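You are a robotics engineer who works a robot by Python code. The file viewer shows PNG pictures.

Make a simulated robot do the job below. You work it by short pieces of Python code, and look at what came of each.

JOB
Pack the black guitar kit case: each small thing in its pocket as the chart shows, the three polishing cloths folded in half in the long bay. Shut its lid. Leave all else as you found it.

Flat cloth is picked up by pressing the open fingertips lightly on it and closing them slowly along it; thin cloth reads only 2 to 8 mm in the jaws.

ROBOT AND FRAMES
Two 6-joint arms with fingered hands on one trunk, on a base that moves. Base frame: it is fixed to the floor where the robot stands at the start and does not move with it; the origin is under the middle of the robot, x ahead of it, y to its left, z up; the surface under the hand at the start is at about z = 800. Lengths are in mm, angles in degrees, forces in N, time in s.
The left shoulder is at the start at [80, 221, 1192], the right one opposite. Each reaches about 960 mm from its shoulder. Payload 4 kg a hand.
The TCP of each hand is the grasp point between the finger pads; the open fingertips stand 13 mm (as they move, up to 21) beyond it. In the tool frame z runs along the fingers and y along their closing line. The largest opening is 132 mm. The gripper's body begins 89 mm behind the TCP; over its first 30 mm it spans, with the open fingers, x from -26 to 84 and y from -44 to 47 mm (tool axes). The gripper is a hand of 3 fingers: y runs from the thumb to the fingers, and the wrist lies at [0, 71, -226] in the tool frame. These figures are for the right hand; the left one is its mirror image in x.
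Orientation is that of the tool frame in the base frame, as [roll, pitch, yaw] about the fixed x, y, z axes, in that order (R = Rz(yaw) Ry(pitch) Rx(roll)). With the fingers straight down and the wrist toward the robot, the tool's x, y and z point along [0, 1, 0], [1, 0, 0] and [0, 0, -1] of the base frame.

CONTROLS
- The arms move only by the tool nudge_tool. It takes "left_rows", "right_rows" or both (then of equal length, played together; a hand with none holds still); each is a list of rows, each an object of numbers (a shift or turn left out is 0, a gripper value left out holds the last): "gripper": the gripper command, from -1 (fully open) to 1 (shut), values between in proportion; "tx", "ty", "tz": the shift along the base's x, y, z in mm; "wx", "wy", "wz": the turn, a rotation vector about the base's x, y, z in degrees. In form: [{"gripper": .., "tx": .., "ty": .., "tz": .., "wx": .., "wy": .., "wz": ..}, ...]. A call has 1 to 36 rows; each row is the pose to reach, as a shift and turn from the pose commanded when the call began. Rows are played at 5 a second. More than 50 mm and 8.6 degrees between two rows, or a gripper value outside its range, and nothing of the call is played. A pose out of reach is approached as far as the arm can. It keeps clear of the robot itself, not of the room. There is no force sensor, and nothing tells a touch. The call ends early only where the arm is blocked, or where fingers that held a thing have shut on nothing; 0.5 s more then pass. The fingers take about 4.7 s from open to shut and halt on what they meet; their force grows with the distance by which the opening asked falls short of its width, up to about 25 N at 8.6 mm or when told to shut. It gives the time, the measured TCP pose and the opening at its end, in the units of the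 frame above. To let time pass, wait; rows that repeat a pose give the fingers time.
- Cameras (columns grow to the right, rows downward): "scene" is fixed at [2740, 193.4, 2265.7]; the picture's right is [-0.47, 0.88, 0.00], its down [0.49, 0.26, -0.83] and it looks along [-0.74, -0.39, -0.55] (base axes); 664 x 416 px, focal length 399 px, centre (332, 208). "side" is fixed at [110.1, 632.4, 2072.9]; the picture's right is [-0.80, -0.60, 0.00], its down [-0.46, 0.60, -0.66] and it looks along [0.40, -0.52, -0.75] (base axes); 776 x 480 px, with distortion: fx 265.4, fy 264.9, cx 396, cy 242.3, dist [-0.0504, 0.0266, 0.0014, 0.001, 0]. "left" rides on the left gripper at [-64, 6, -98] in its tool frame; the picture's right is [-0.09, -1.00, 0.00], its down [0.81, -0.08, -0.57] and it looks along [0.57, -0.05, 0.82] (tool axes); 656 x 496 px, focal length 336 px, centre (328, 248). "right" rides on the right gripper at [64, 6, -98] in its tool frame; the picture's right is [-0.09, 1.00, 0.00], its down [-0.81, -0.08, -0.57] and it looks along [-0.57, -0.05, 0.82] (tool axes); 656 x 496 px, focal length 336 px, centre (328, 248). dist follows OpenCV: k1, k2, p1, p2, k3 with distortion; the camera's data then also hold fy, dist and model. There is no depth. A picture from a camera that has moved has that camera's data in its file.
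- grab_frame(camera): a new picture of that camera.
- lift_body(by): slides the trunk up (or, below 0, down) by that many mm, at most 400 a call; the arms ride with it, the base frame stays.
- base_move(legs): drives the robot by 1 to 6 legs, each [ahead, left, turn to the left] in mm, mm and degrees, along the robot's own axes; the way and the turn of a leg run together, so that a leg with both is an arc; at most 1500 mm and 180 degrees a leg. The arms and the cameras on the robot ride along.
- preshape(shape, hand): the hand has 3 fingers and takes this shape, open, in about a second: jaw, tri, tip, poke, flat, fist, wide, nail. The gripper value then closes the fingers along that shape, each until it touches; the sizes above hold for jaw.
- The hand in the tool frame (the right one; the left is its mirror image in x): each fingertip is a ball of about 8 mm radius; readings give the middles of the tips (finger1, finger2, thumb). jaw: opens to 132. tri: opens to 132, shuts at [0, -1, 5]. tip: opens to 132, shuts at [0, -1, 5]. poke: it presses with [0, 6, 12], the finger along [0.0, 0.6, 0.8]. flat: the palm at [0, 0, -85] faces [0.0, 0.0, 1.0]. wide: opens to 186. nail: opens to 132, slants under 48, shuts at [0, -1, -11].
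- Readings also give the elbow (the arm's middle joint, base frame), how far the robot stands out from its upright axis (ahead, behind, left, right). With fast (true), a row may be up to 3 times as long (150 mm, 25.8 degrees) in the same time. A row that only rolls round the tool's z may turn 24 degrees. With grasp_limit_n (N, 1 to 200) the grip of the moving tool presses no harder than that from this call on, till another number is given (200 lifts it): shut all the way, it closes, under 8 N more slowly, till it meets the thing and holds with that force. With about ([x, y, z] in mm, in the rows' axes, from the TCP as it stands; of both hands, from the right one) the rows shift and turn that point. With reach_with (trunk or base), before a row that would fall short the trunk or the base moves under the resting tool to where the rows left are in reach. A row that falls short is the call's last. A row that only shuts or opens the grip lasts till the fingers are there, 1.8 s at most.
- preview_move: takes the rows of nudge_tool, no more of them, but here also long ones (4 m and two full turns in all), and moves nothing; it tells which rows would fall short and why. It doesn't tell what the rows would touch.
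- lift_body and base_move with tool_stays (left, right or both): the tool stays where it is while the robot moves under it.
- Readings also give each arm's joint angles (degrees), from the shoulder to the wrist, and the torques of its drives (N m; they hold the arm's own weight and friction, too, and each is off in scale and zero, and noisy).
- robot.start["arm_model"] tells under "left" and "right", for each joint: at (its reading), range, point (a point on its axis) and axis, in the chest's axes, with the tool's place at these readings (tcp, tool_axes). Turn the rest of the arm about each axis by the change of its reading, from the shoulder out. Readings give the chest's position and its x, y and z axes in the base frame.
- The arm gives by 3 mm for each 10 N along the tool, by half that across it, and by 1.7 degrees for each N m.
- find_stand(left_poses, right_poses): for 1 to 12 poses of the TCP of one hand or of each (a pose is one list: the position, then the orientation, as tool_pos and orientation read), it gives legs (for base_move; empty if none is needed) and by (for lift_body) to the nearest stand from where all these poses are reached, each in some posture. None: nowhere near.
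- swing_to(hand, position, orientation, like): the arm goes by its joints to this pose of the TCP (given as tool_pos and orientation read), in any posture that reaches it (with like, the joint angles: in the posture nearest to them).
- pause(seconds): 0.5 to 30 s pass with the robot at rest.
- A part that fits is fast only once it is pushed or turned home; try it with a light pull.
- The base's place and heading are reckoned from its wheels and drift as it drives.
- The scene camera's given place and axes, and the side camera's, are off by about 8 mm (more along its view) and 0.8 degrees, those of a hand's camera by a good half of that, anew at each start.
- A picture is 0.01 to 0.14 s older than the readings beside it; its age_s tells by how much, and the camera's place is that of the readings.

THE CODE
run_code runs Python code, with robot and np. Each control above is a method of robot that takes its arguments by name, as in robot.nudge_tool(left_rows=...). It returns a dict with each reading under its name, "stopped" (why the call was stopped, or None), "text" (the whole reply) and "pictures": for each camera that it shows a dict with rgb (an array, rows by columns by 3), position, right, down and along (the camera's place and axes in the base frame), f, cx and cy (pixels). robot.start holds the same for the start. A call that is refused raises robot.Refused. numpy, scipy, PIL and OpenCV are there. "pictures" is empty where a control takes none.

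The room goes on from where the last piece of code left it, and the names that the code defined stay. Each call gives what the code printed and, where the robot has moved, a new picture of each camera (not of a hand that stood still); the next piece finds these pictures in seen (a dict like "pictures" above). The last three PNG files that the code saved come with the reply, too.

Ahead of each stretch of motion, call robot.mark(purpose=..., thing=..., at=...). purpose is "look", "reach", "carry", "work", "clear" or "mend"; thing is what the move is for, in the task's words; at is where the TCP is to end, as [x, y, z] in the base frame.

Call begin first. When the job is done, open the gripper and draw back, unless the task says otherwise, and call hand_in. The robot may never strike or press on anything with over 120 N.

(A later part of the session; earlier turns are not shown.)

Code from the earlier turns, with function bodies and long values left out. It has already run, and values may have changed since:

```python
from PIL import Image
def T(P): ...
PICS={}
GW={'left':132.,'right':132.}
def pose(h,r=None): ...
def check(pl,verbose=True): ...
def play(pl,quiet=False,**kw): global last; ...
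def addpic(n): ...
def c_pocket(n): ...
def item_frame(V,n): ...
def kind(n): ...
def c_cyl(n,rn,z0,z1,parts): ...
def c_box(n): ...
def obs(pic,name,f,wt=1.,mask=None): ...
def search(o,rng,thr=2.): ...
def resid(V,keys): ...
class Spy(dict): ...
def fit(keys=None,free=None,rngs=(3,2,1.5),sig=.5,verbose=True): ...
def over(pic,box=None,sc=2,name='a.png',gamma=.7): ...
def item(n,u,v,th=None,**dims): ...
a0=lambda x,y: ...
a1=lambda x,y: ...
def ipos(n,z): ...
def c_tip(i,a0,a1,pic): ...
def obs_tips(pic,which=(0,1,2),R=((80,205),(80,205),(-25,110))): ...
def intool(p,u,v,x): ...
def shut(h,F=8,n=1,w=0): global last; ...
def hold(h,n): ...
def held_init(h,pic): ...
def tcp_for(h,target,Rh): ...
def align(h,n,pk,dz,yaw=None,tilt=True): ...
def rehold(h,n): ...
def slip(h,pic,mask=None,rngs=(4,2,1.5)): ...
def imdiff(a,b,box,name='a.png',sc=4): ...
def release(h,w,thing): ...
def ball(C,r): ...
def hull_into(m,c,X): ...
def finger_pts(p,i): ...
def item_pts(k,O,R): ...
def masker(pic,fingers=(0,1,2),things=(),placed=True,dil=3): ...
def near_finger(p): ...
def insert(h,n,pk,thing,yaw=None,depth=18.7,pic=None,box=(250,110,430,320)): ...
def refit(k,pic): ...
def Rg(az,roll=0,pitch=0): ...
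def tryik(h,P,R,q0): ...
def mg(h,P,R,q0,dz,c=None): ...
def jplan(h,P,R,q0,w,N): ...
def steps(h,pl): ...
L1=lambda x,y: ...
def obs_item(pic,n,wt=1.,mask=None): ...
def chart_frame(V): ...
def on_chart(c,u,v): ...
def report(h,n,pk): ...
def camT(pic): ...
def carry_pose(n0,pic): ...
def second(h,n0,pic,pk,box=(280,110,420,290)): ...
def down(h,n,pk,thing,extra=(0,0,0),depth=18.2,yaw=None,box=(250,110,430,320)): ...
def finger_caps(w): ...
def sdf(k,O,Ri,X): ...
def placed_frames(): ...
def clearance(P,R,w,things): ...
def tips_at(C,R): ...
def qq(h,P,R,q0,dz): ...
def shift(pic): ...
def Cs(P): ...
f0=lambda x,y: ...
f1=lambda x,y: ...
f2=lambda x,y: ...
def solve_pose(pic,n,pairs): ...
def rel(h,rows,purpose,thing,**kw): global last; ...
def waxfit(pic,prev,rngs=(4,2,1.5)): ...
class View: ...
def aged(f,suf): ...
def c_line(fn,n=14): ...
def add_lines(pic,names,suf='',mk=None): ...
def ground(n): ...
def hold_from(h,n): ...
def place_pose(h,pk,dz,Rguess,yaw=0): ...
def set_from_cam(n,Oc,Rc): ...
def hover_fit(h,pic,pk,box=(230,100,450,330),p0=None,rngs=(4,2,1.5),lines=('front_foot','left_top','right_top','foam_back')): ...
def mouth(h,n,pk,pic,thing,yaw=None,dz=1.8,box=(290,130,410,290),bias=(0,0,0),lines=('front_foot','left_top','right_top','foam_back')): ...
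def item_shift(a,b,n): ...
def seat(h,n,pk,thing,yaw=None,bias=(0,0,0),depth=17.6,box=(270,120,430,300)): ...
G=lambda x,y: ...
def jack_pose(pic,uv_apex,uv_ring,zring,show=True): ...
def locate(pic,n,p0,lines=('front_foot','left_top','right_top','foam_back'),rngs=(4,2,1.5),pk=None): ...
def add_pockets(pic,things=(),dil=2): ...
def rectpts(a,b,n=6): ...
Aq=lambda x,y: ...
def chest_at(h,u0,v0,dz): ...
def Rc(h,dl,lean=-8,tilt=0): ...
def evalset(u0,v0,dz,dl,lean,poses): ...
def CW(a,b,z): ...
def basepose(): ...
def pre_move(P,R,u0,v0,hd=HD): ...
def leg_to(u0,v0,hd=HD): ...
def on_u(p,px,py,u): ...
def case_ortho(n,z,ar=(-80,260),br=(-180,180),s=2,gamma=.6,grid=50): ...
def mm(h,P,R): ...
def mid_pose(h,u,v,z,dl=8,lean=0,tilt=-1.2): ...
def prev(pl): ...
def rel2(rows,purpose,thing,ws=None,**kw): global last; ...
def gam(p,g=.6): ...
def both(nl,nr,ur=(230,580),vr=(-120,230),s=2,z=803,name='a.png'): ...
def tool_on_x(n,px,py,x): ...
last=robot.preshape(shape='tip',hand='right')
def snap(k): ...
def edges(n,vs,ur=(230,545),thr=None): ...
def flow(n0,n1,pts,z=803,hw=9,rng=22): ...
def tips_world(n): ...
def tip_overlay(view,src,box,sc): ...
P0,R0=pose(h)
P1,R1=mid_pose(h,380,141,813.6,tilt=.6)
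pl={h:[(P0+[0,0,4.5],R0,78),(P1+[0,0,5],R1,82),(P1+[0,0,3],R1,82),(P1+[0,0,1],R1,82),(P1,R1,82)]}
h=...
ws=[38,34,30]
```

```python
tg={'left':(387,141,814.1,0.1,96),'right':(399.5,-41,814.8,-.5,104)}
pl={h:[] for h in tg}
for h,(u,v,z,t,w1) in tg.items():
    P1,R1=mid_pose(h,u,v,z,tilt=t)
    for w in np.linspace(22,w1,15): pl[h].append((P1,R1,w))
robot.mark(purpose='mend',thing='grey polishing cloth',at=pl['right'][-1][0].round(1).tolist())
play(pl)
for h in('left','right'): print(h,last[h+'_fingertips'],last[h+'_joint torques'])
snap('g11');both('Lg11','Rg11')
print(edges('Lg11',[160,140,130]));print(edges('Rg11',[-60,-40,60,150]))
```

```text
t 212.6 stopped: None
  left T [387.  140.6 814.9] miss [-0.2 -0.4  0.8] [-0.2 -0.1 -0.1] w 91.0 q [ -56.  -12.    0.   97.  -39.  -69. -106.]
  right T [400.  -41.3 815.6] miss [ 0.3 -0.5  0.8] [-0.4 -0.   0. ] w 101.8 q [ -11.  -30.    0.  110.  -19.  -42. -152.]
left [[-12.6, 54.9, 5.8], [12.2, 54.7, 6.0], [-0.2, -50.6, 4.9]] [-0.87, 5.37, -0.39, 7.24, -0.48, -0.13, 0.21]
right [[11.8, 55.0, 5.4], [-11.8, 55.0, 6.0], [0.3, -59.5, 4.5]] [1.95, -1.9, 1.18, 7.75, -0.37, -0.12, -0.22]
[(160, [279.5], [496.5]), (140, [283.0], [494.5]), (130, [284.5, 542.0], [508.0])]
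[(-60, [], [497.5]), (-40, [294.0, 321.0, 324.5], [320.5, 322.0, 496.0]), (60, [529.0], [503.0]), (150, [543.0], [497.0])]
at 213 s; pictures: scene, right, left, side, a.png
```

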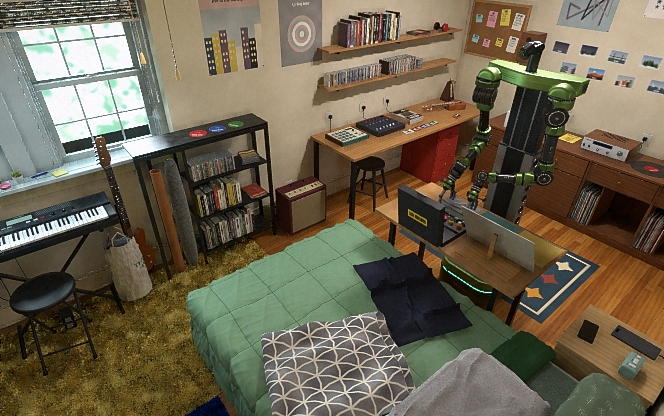

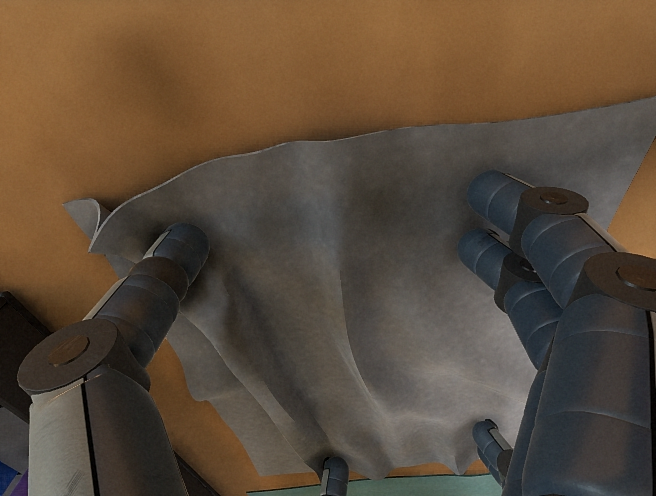

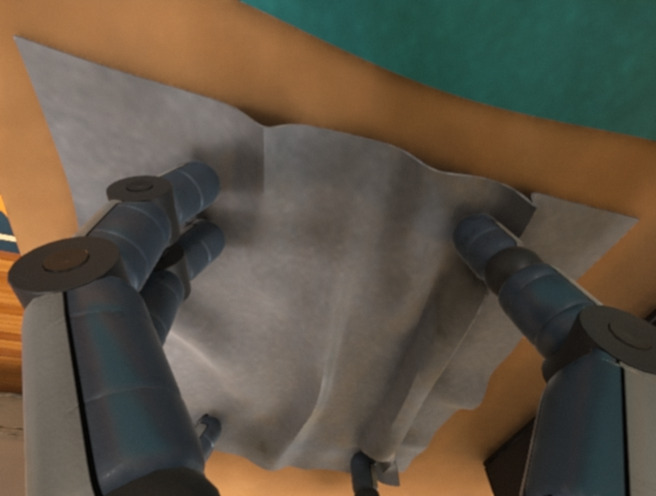

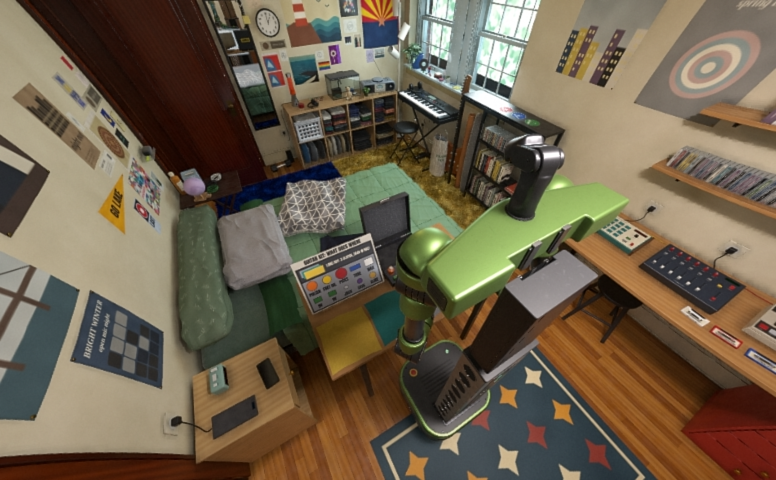

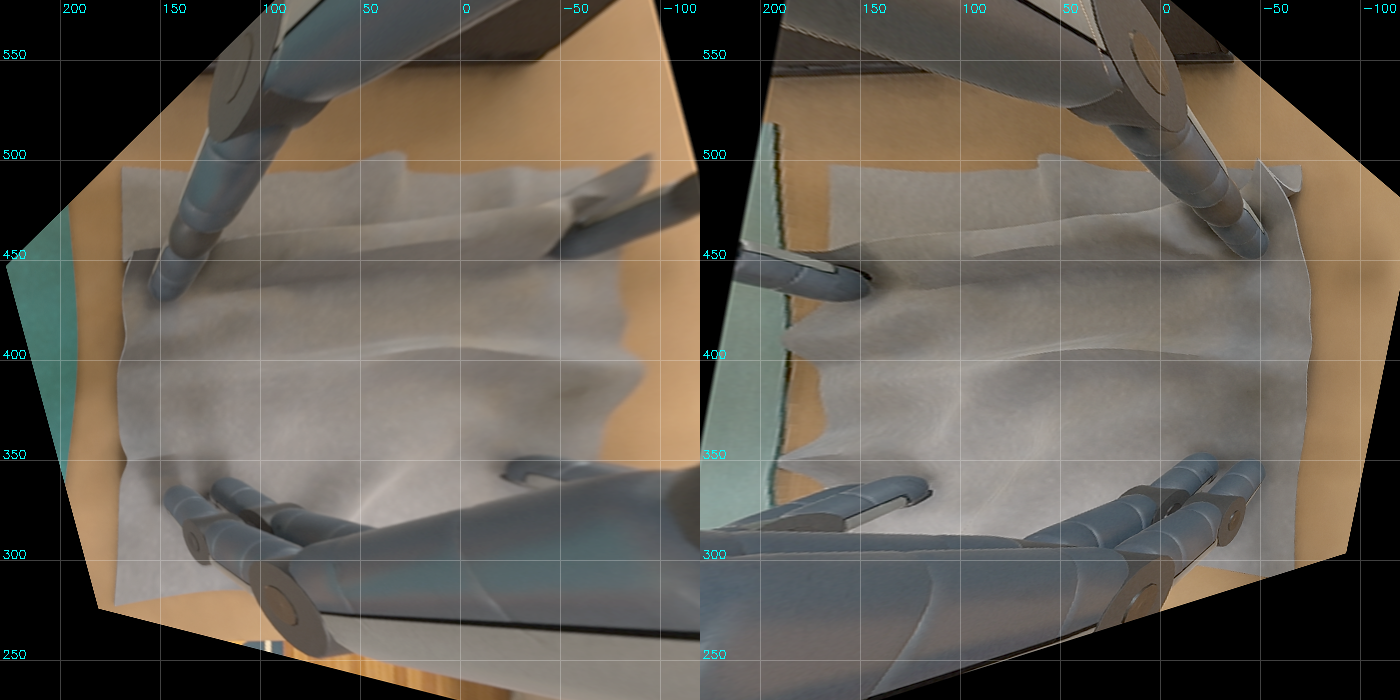

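```python
tg={'left':(403.5,140,815.6,1.0),'right':(417,-41,816.4,.5)}
pl={h:[] for h in tg}
for h,(u,v,z,t) in tg.items():
    P0,R0=pose(h);P1,R1=mid_pose(h,u,v,z,tilt=t);w0=GW[h]
    dzs=[6,10,11,11,11,11,11,11,11,10,9,7,4,2,.7,0];n=len(dzs)
    for i,dz in enumerate(dzs):
        s=np.clip((i-.5)/11,0,1);P=P0+(P1-P0)*s;P[2]=P1[2]+dz
        pl[h].append((P,R1,w0+(36-w0)*np.clip(i/12,0,1)))
check(pl)
robot.mark(purpose='mend',thing='grey polishing cloth',at=pl['right'][-1][0].round(1).tolist())
play(pl)
for h in('left','right'): print(h,last[h+'_fingertips'],last[h+'_joint torques'])
snap('g12');both('Lg12','Rg12')
print(edges('Lg12',[160,140,130]));print(edges('Rg12',[-60,-40,60,150]))
```

```text
left 16 rows; margin 44 err 0.0 elbow z 1111 q [ -54.5  -10.7    0.    95.5  -39.4  -67.9 -107.6]
right 16 rows; margin 18 err 0.0 elbow z 1139 q [  -9.8  -27.9    0.   108.4  -17.3  -42.  -153.3]
t 216.4 stopped: None
  left T [404.  140.4 815.6] miss [0.6 0.1 0. ] [ 0.2 -0.2 -0.1] w 35.8 q [ -55.  -11.    0.   95.  -40.  -68. -108.]
  right T [416.1 -41.  816.2] miss [-0.8  0.4 -0.2] [ 0.1 -0.1  0.1] w 36.5 q [ -10.  -28.    0.  108.  -17.  -42. -154.]
left [[-11.9, 26.0, 4.6], [11.3, 24.9, 5.5], [-0.5, -27.7, 4.2]] [-0.9, 6.64, -0.34, 7.14, -0.16, -0.14, 0.24]
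right [[12.0, 26.9, 5.2], [-11.7, 26.2, 5.7], [-0.4, -26.7, 4.1]] [2.18, 0.41, 1.35, 7.99, -0.28, 0.46, -0.25]
[(160, [], [496.0]), (140, [541.5], [494.0]), (130, [284.0, 542.0], [500.0])]
[(-60, [], [498.0]), (-40, [], [496.0]), (60, [282.5, 528.5], [502.5]), (150, [543.5], [497.0])]
at 216 s; pictures: scene, right, left, side, a.png
```

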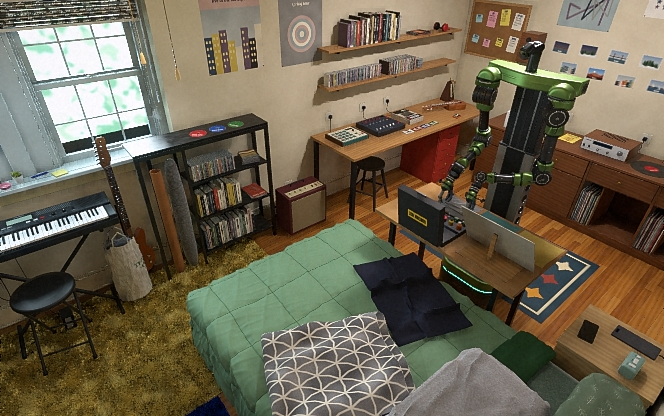

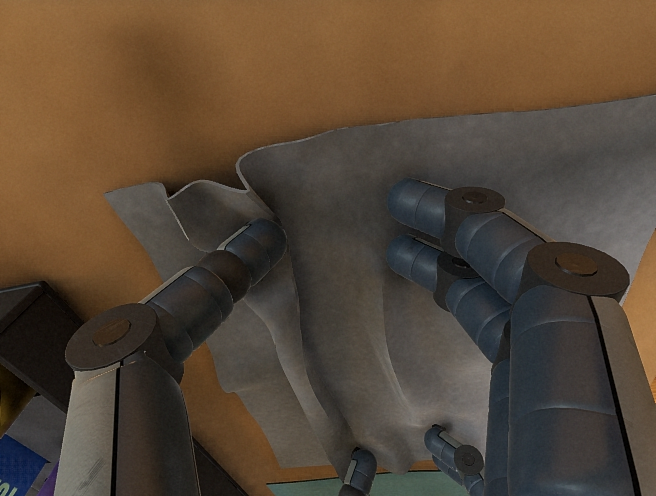

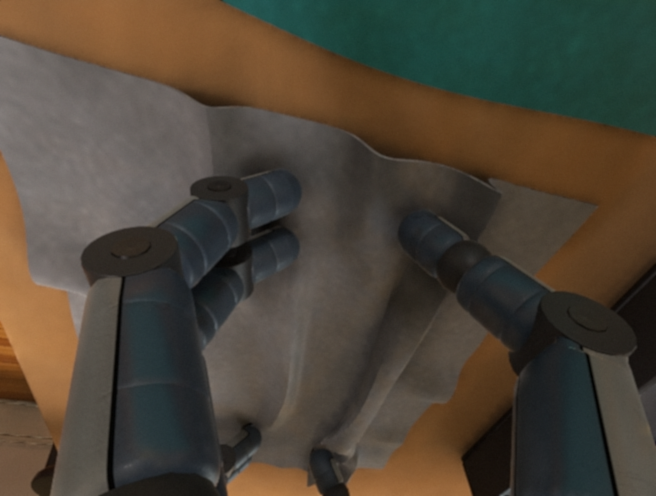

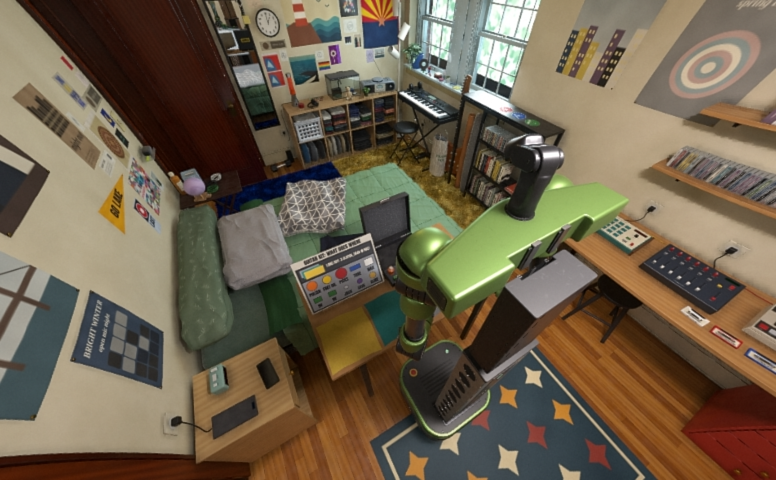

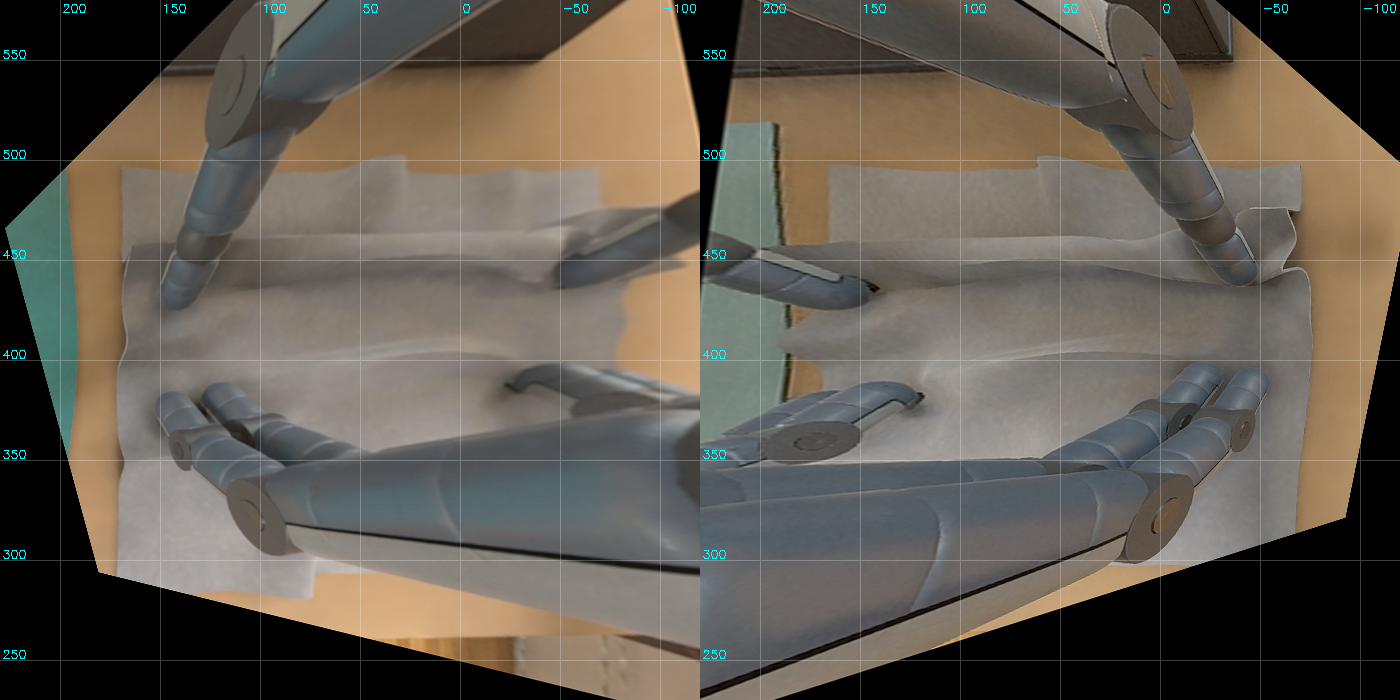

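```python
rel2({'left':[(0,0,-1.0)],'right':[(1.5,0,-1.1)]},'reach','grey polishing cloth')
```

```text
t 217.1 None
left moved [-0.1 -0.  -0.4] T [403.9 140.3 815.2] w 36.0 [[-11.9, 26.0, 4.6], [11.3, 24.9, 5.5], [-0.5, -27.7, 4.2]] [-1.25, 6.55, -0.37, 6.78, 0.03, -0.15, 0.31]
right moved [ 1.   0.  -0.3] T [417.1 -41.  815.9] w 37.8 [[12.5, 27.5, 4.7], [-11.4, 26.2, 4.6], [-0.4, -26.7, 4.1]] [1.26, 0.41, 1.07, 8.18, -0.33, 0.81, 0.0]
at 217 s; pictures: scene, side
```

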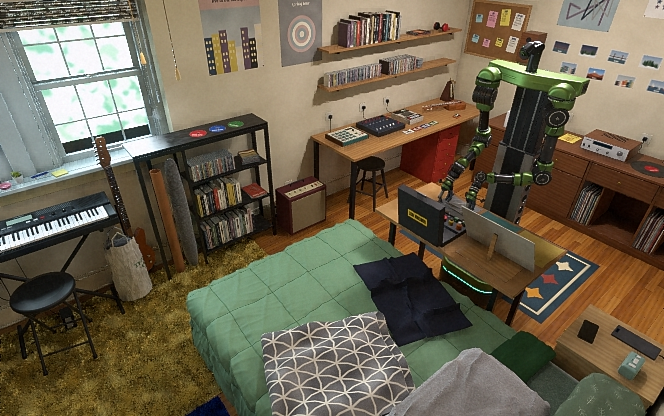

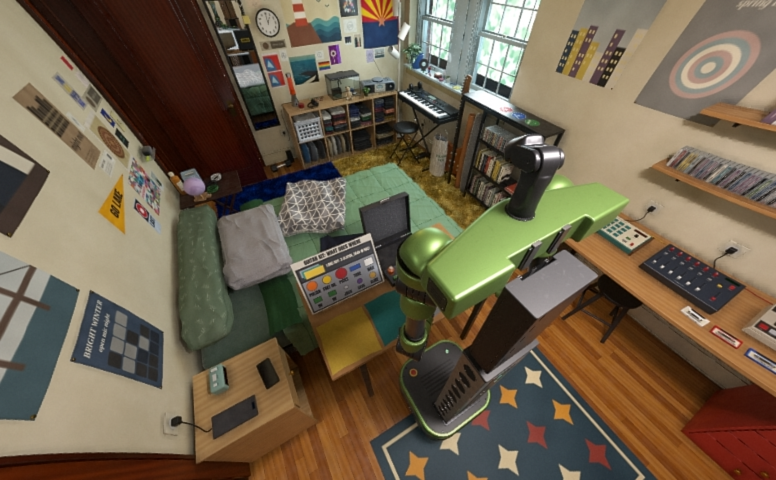

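```python
ws=[33,30,27,24]
r=[(2.5,0,0),(5,0,0),(7.5,0,0),(10,0,0)]
rel2({'left':r,'right':r},'reach','grey polishing cloth',ws=ws)
snap('g13');both('Lg13','Rg13')
print(edges('Lg13',[160,140,130]));print(edges('Rg13',[-60,-40,60,150]))
```

```text
t 218.3 stopped in row 4 (left hand): the held thing left the tool; the commanded pose is now the measured one
left moved [ 9.9  0.8 -0.9] T [413.9 141.1 814.3] w 23.8 [[-11.6, 17.2, 4.2], [12.2, 18.0, 3.8], [-0.5, -19.4, 4.3]] [-0.86, 6.35, -0.32, 6.99, 0.15, -0.26, 0.25]
right moved [10.7 -0.3 -1. ] T [427.9 -41.2 814.9] w 14.8 [[12.3, 12.5, 3.6], [-12.1, 12.0, 4.1], [-0.1, -12.9, 2.2]] [2.45, 0.1, 0.83, 8.39, -0.41, 0.34, -0.24]
[(160, [540.5], [495.5]), (140, [541.0], [493.5]), (130, [541.0], [504.0])]
[(-60, [], [498.5]), (-40, [], [496.0]), (60, [295.5, 310.0, 523.5], [308.5, 502.0]), (150, [266.0, 543.5], [497.5])]
at 219 s; pictures: scene, right, left, side, a.png
```

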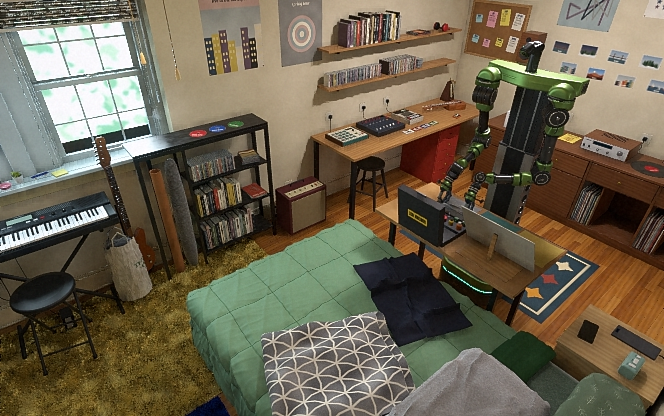

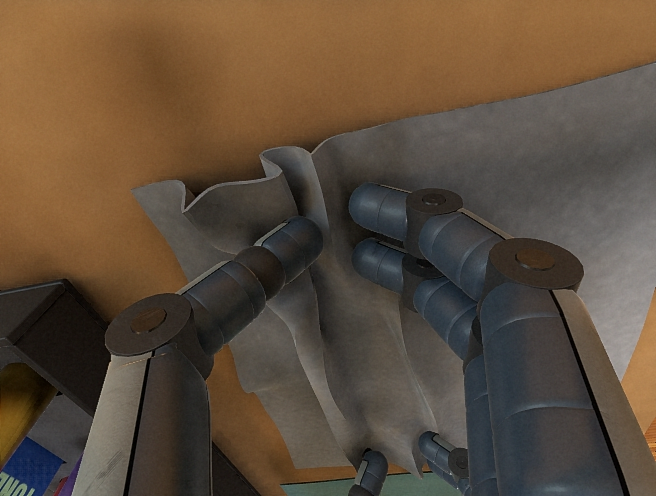

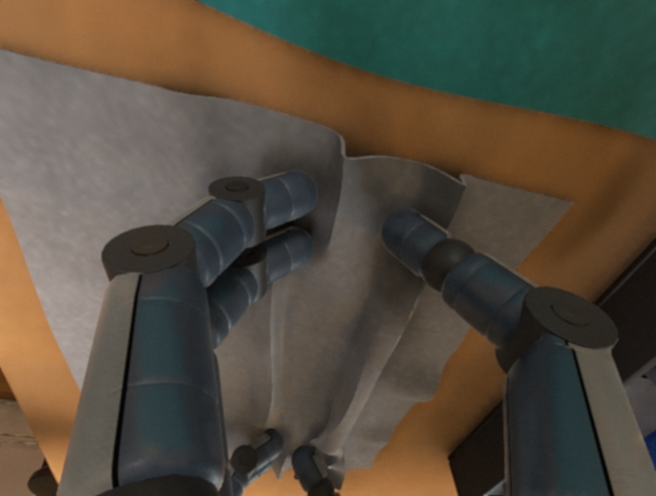

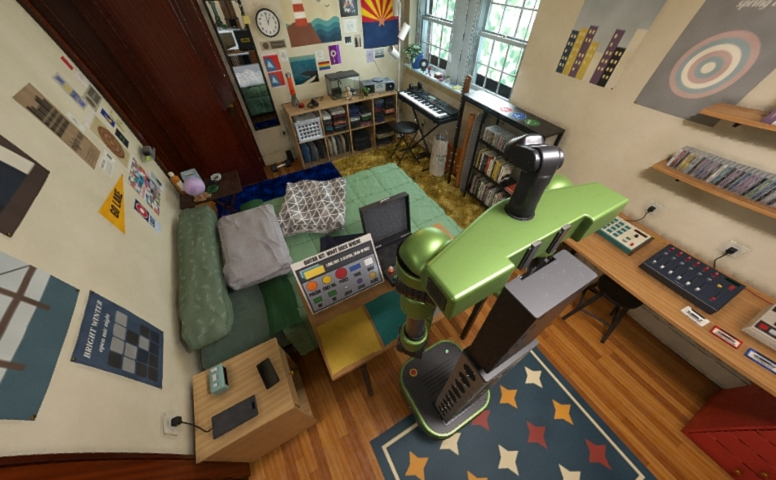

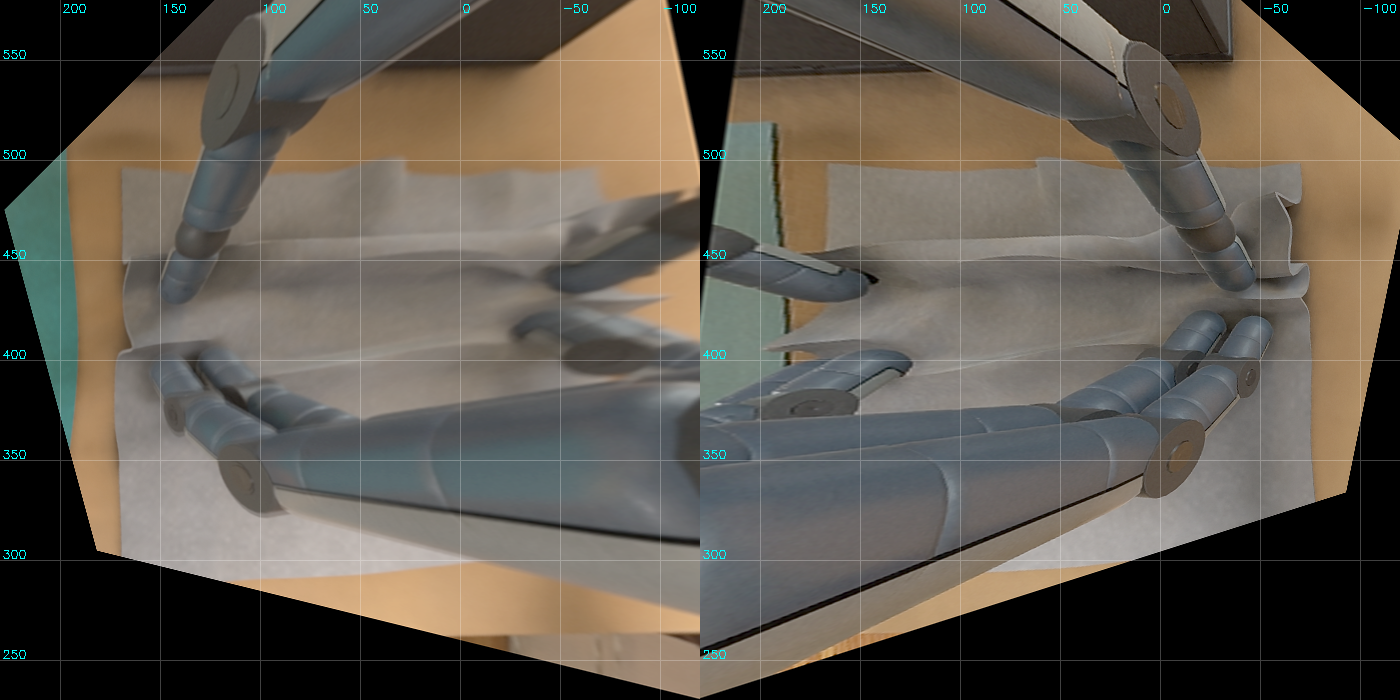

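```python
def zooms(k,name='b.png'):
    z=lambda n,box,sz:np.array(Image.fromarray(gam(PICS[n])['rgb']).crop(box).resize(sz,Image.LANCZOS))
    top=np.hstack([z('L'+k,(230,120,470,300),(720,540)),z('R'+k,(210,120,450,300),(720,540))])
    bot=np.hstack([z('R'+k,(320,406,480,496),(720,405)),z('L'+k,(210,406,370,496),(720,405))])
    Image.fromarray(np.vstack([top,bot])).save(name)
zooms('g13')
```

```text
at 219 s; pictures: b.png
```

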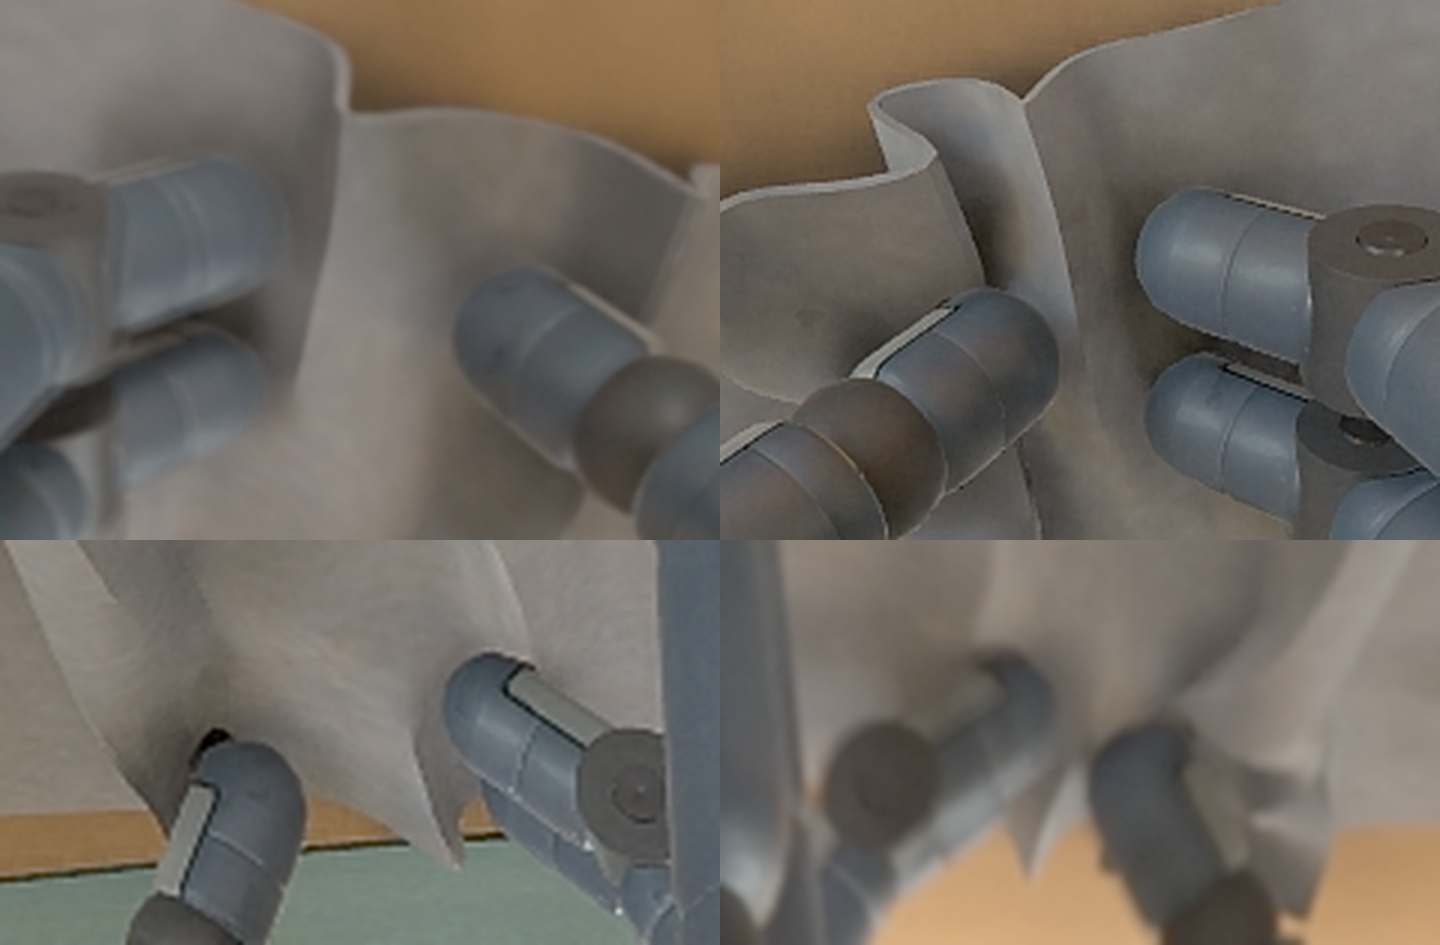

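```python
ws=[0]*7
rel2({'left':[(-2,0,-.7),(-5,0,-.8),(-8,0,-.8),(-11,0,-.8),(-13,0,-.8),(-13,0,-.6),(-13,0,-.6)],'right':[(-2,0,-.8),(-5,0,-1),(-7,0,-1),(-8,0,-1),(-8,0,-1),(-8,0,-.8),(-8,0,-.8)]},'reach','grey polishing cloth',ws=ws,grasp_limit_n=10)
snap('g14');zooms('g14');both('Lg14','Rg14')
```

```text
t 220.7 None
left moved [-11.3  -0.5   1.8] T [402.6 140.6 816.1] w 0.0 [[-11.4, 6.2, 6.1], [12.7, 5.0, 5.9], [0.1, -6.6, 5.6]] [-1.9, 3.83, -0.38, 5.16, 0.22, -0.71, 0.18]
right moved [-7.9 -0.2 -0.6] T [420.  -41.5 814.3] w 6.0 [[12.2, 7.3, 2.9], [-11.9, 7.6, 2.6], [-0.3, -5.6, 2.6]] [2.24, -0.48, 0.99, 9.37, -0.46, 0.26, -0.24]
at 221 s; pictures: scene, right, left, side, b.png, a.png
```

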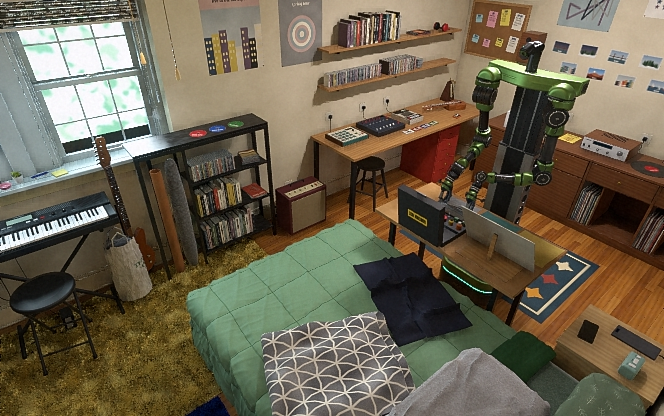

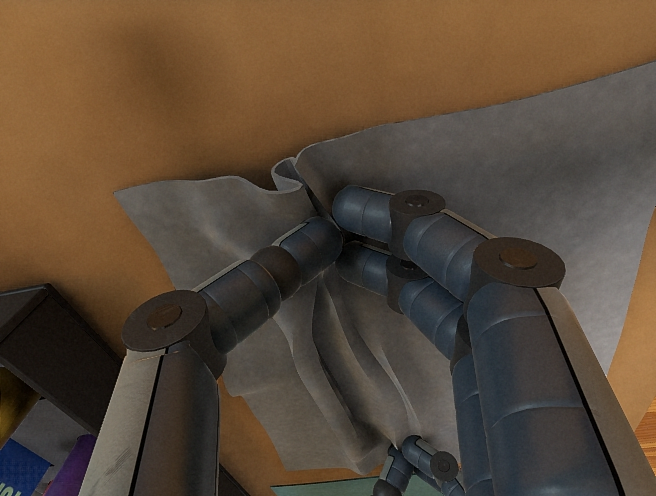

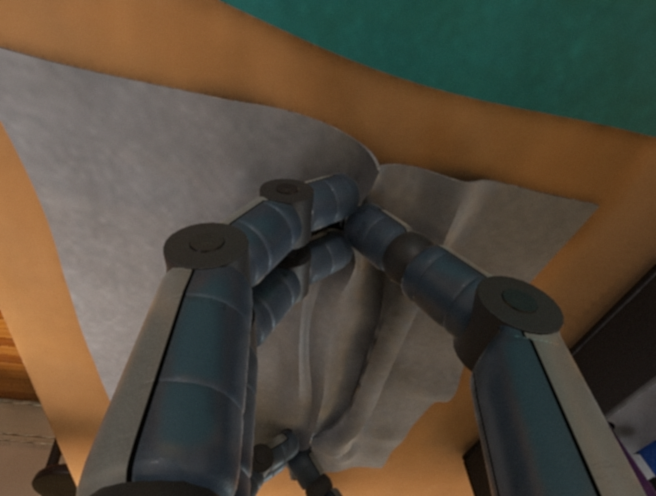

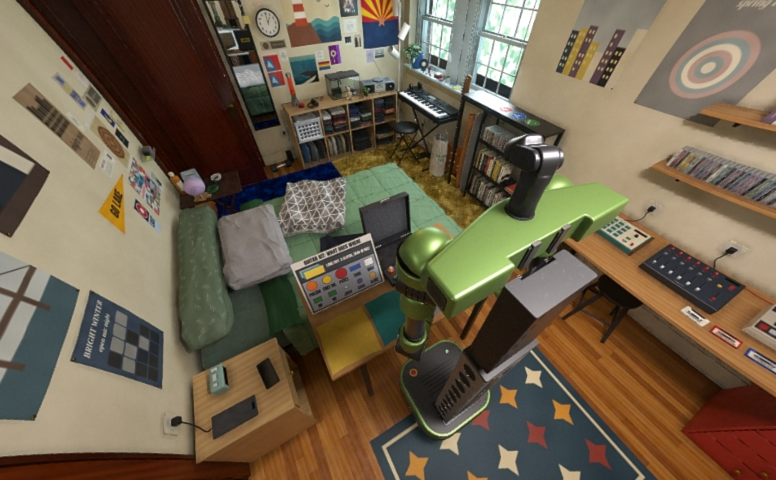

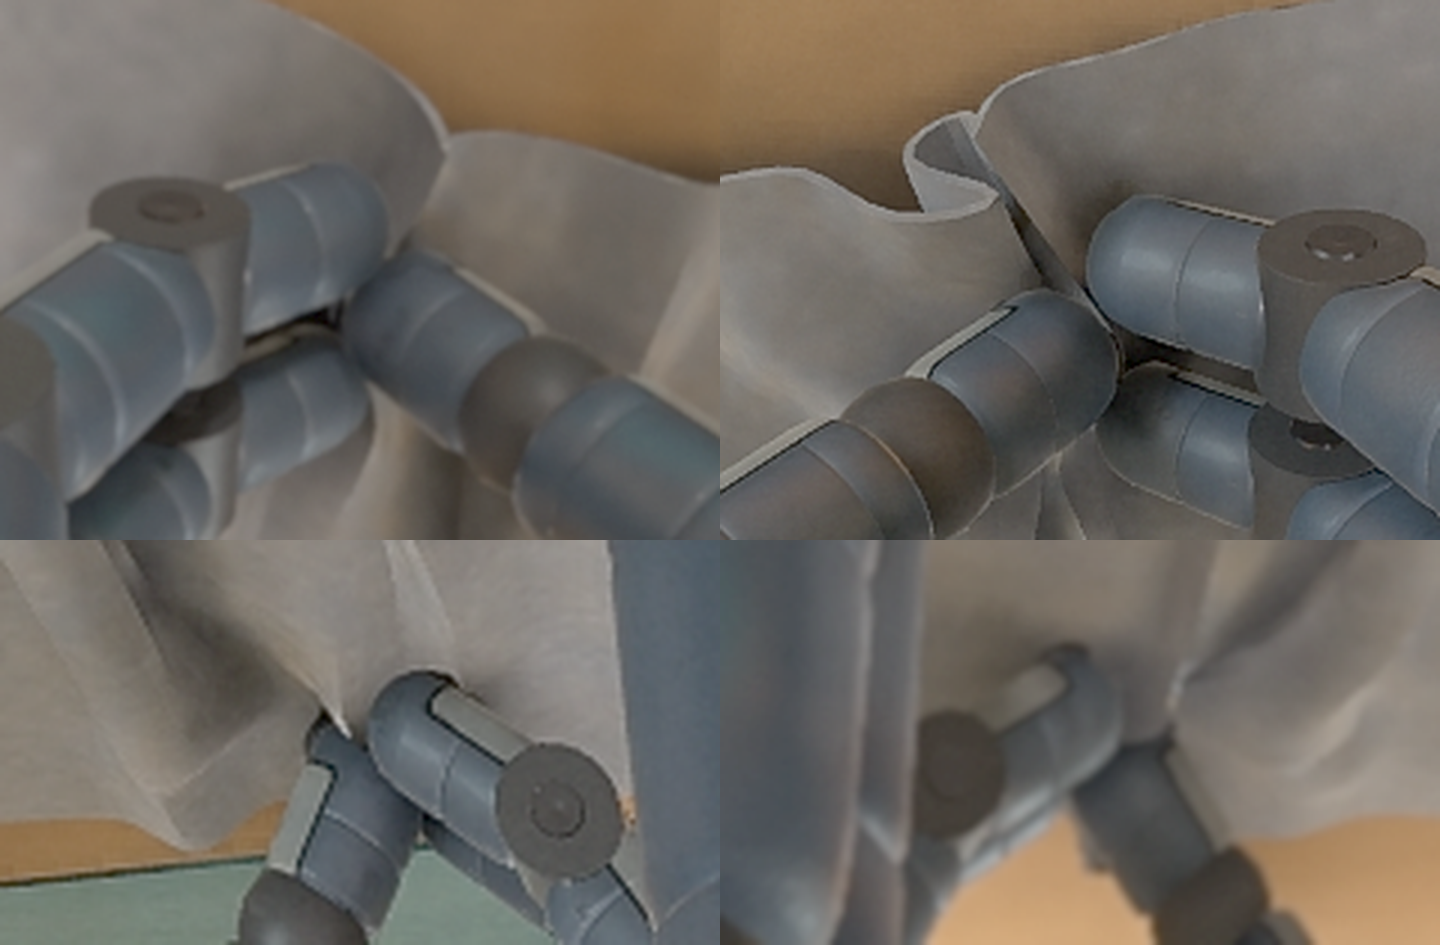

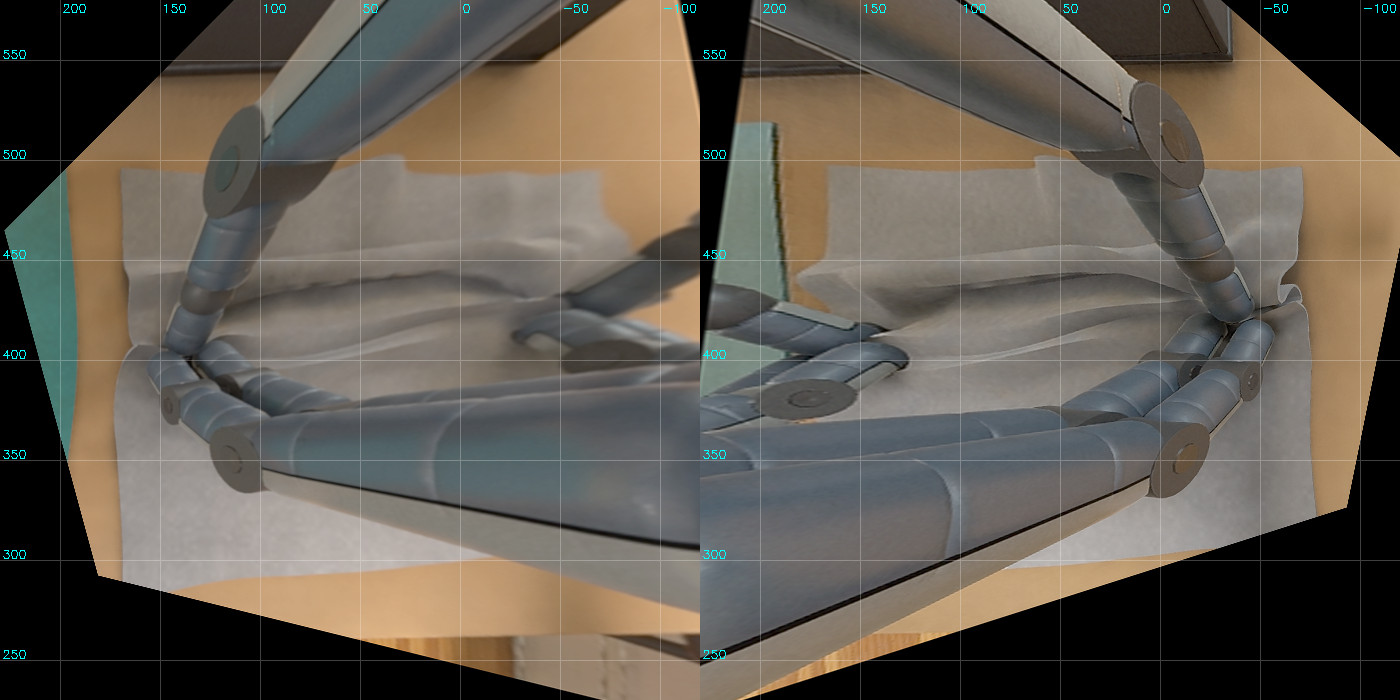

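```python
r=[(0,0,4),(0,0,10),(0,0,18),(0,0,26)]
rel2({'left':r,'right':r},'carry','grey polishing cloth')
snap('g15');zooms('g15');both('Lg15','Rg15')
```

```text
t 222.1 None
left moved [-1.6  0.6 24.1] T [401.  141.2 840.2] w 0.0 [[-12.2, 5.3, 5.6], [12.7, 5.0, 5.9], [0.7, -5.9, 4.9]] [-1.41, 6.36, -0.4, 7.93, -0.27, -0.26, 0.19]
right moved [ 0.1  0.5 26.4] T [420.1 -41.  840.7] w 6.0 [[11.8, 7.5, 3.0], [-11.9, 7.6, 2.6], [-0.3, -5.6, 2.6]] [2.94, -0.86, 0.9, 9.83, -0.4, 0.32, -0.25]
at 222 s; pictures: scene, right, left, side, b.png, a.png
```

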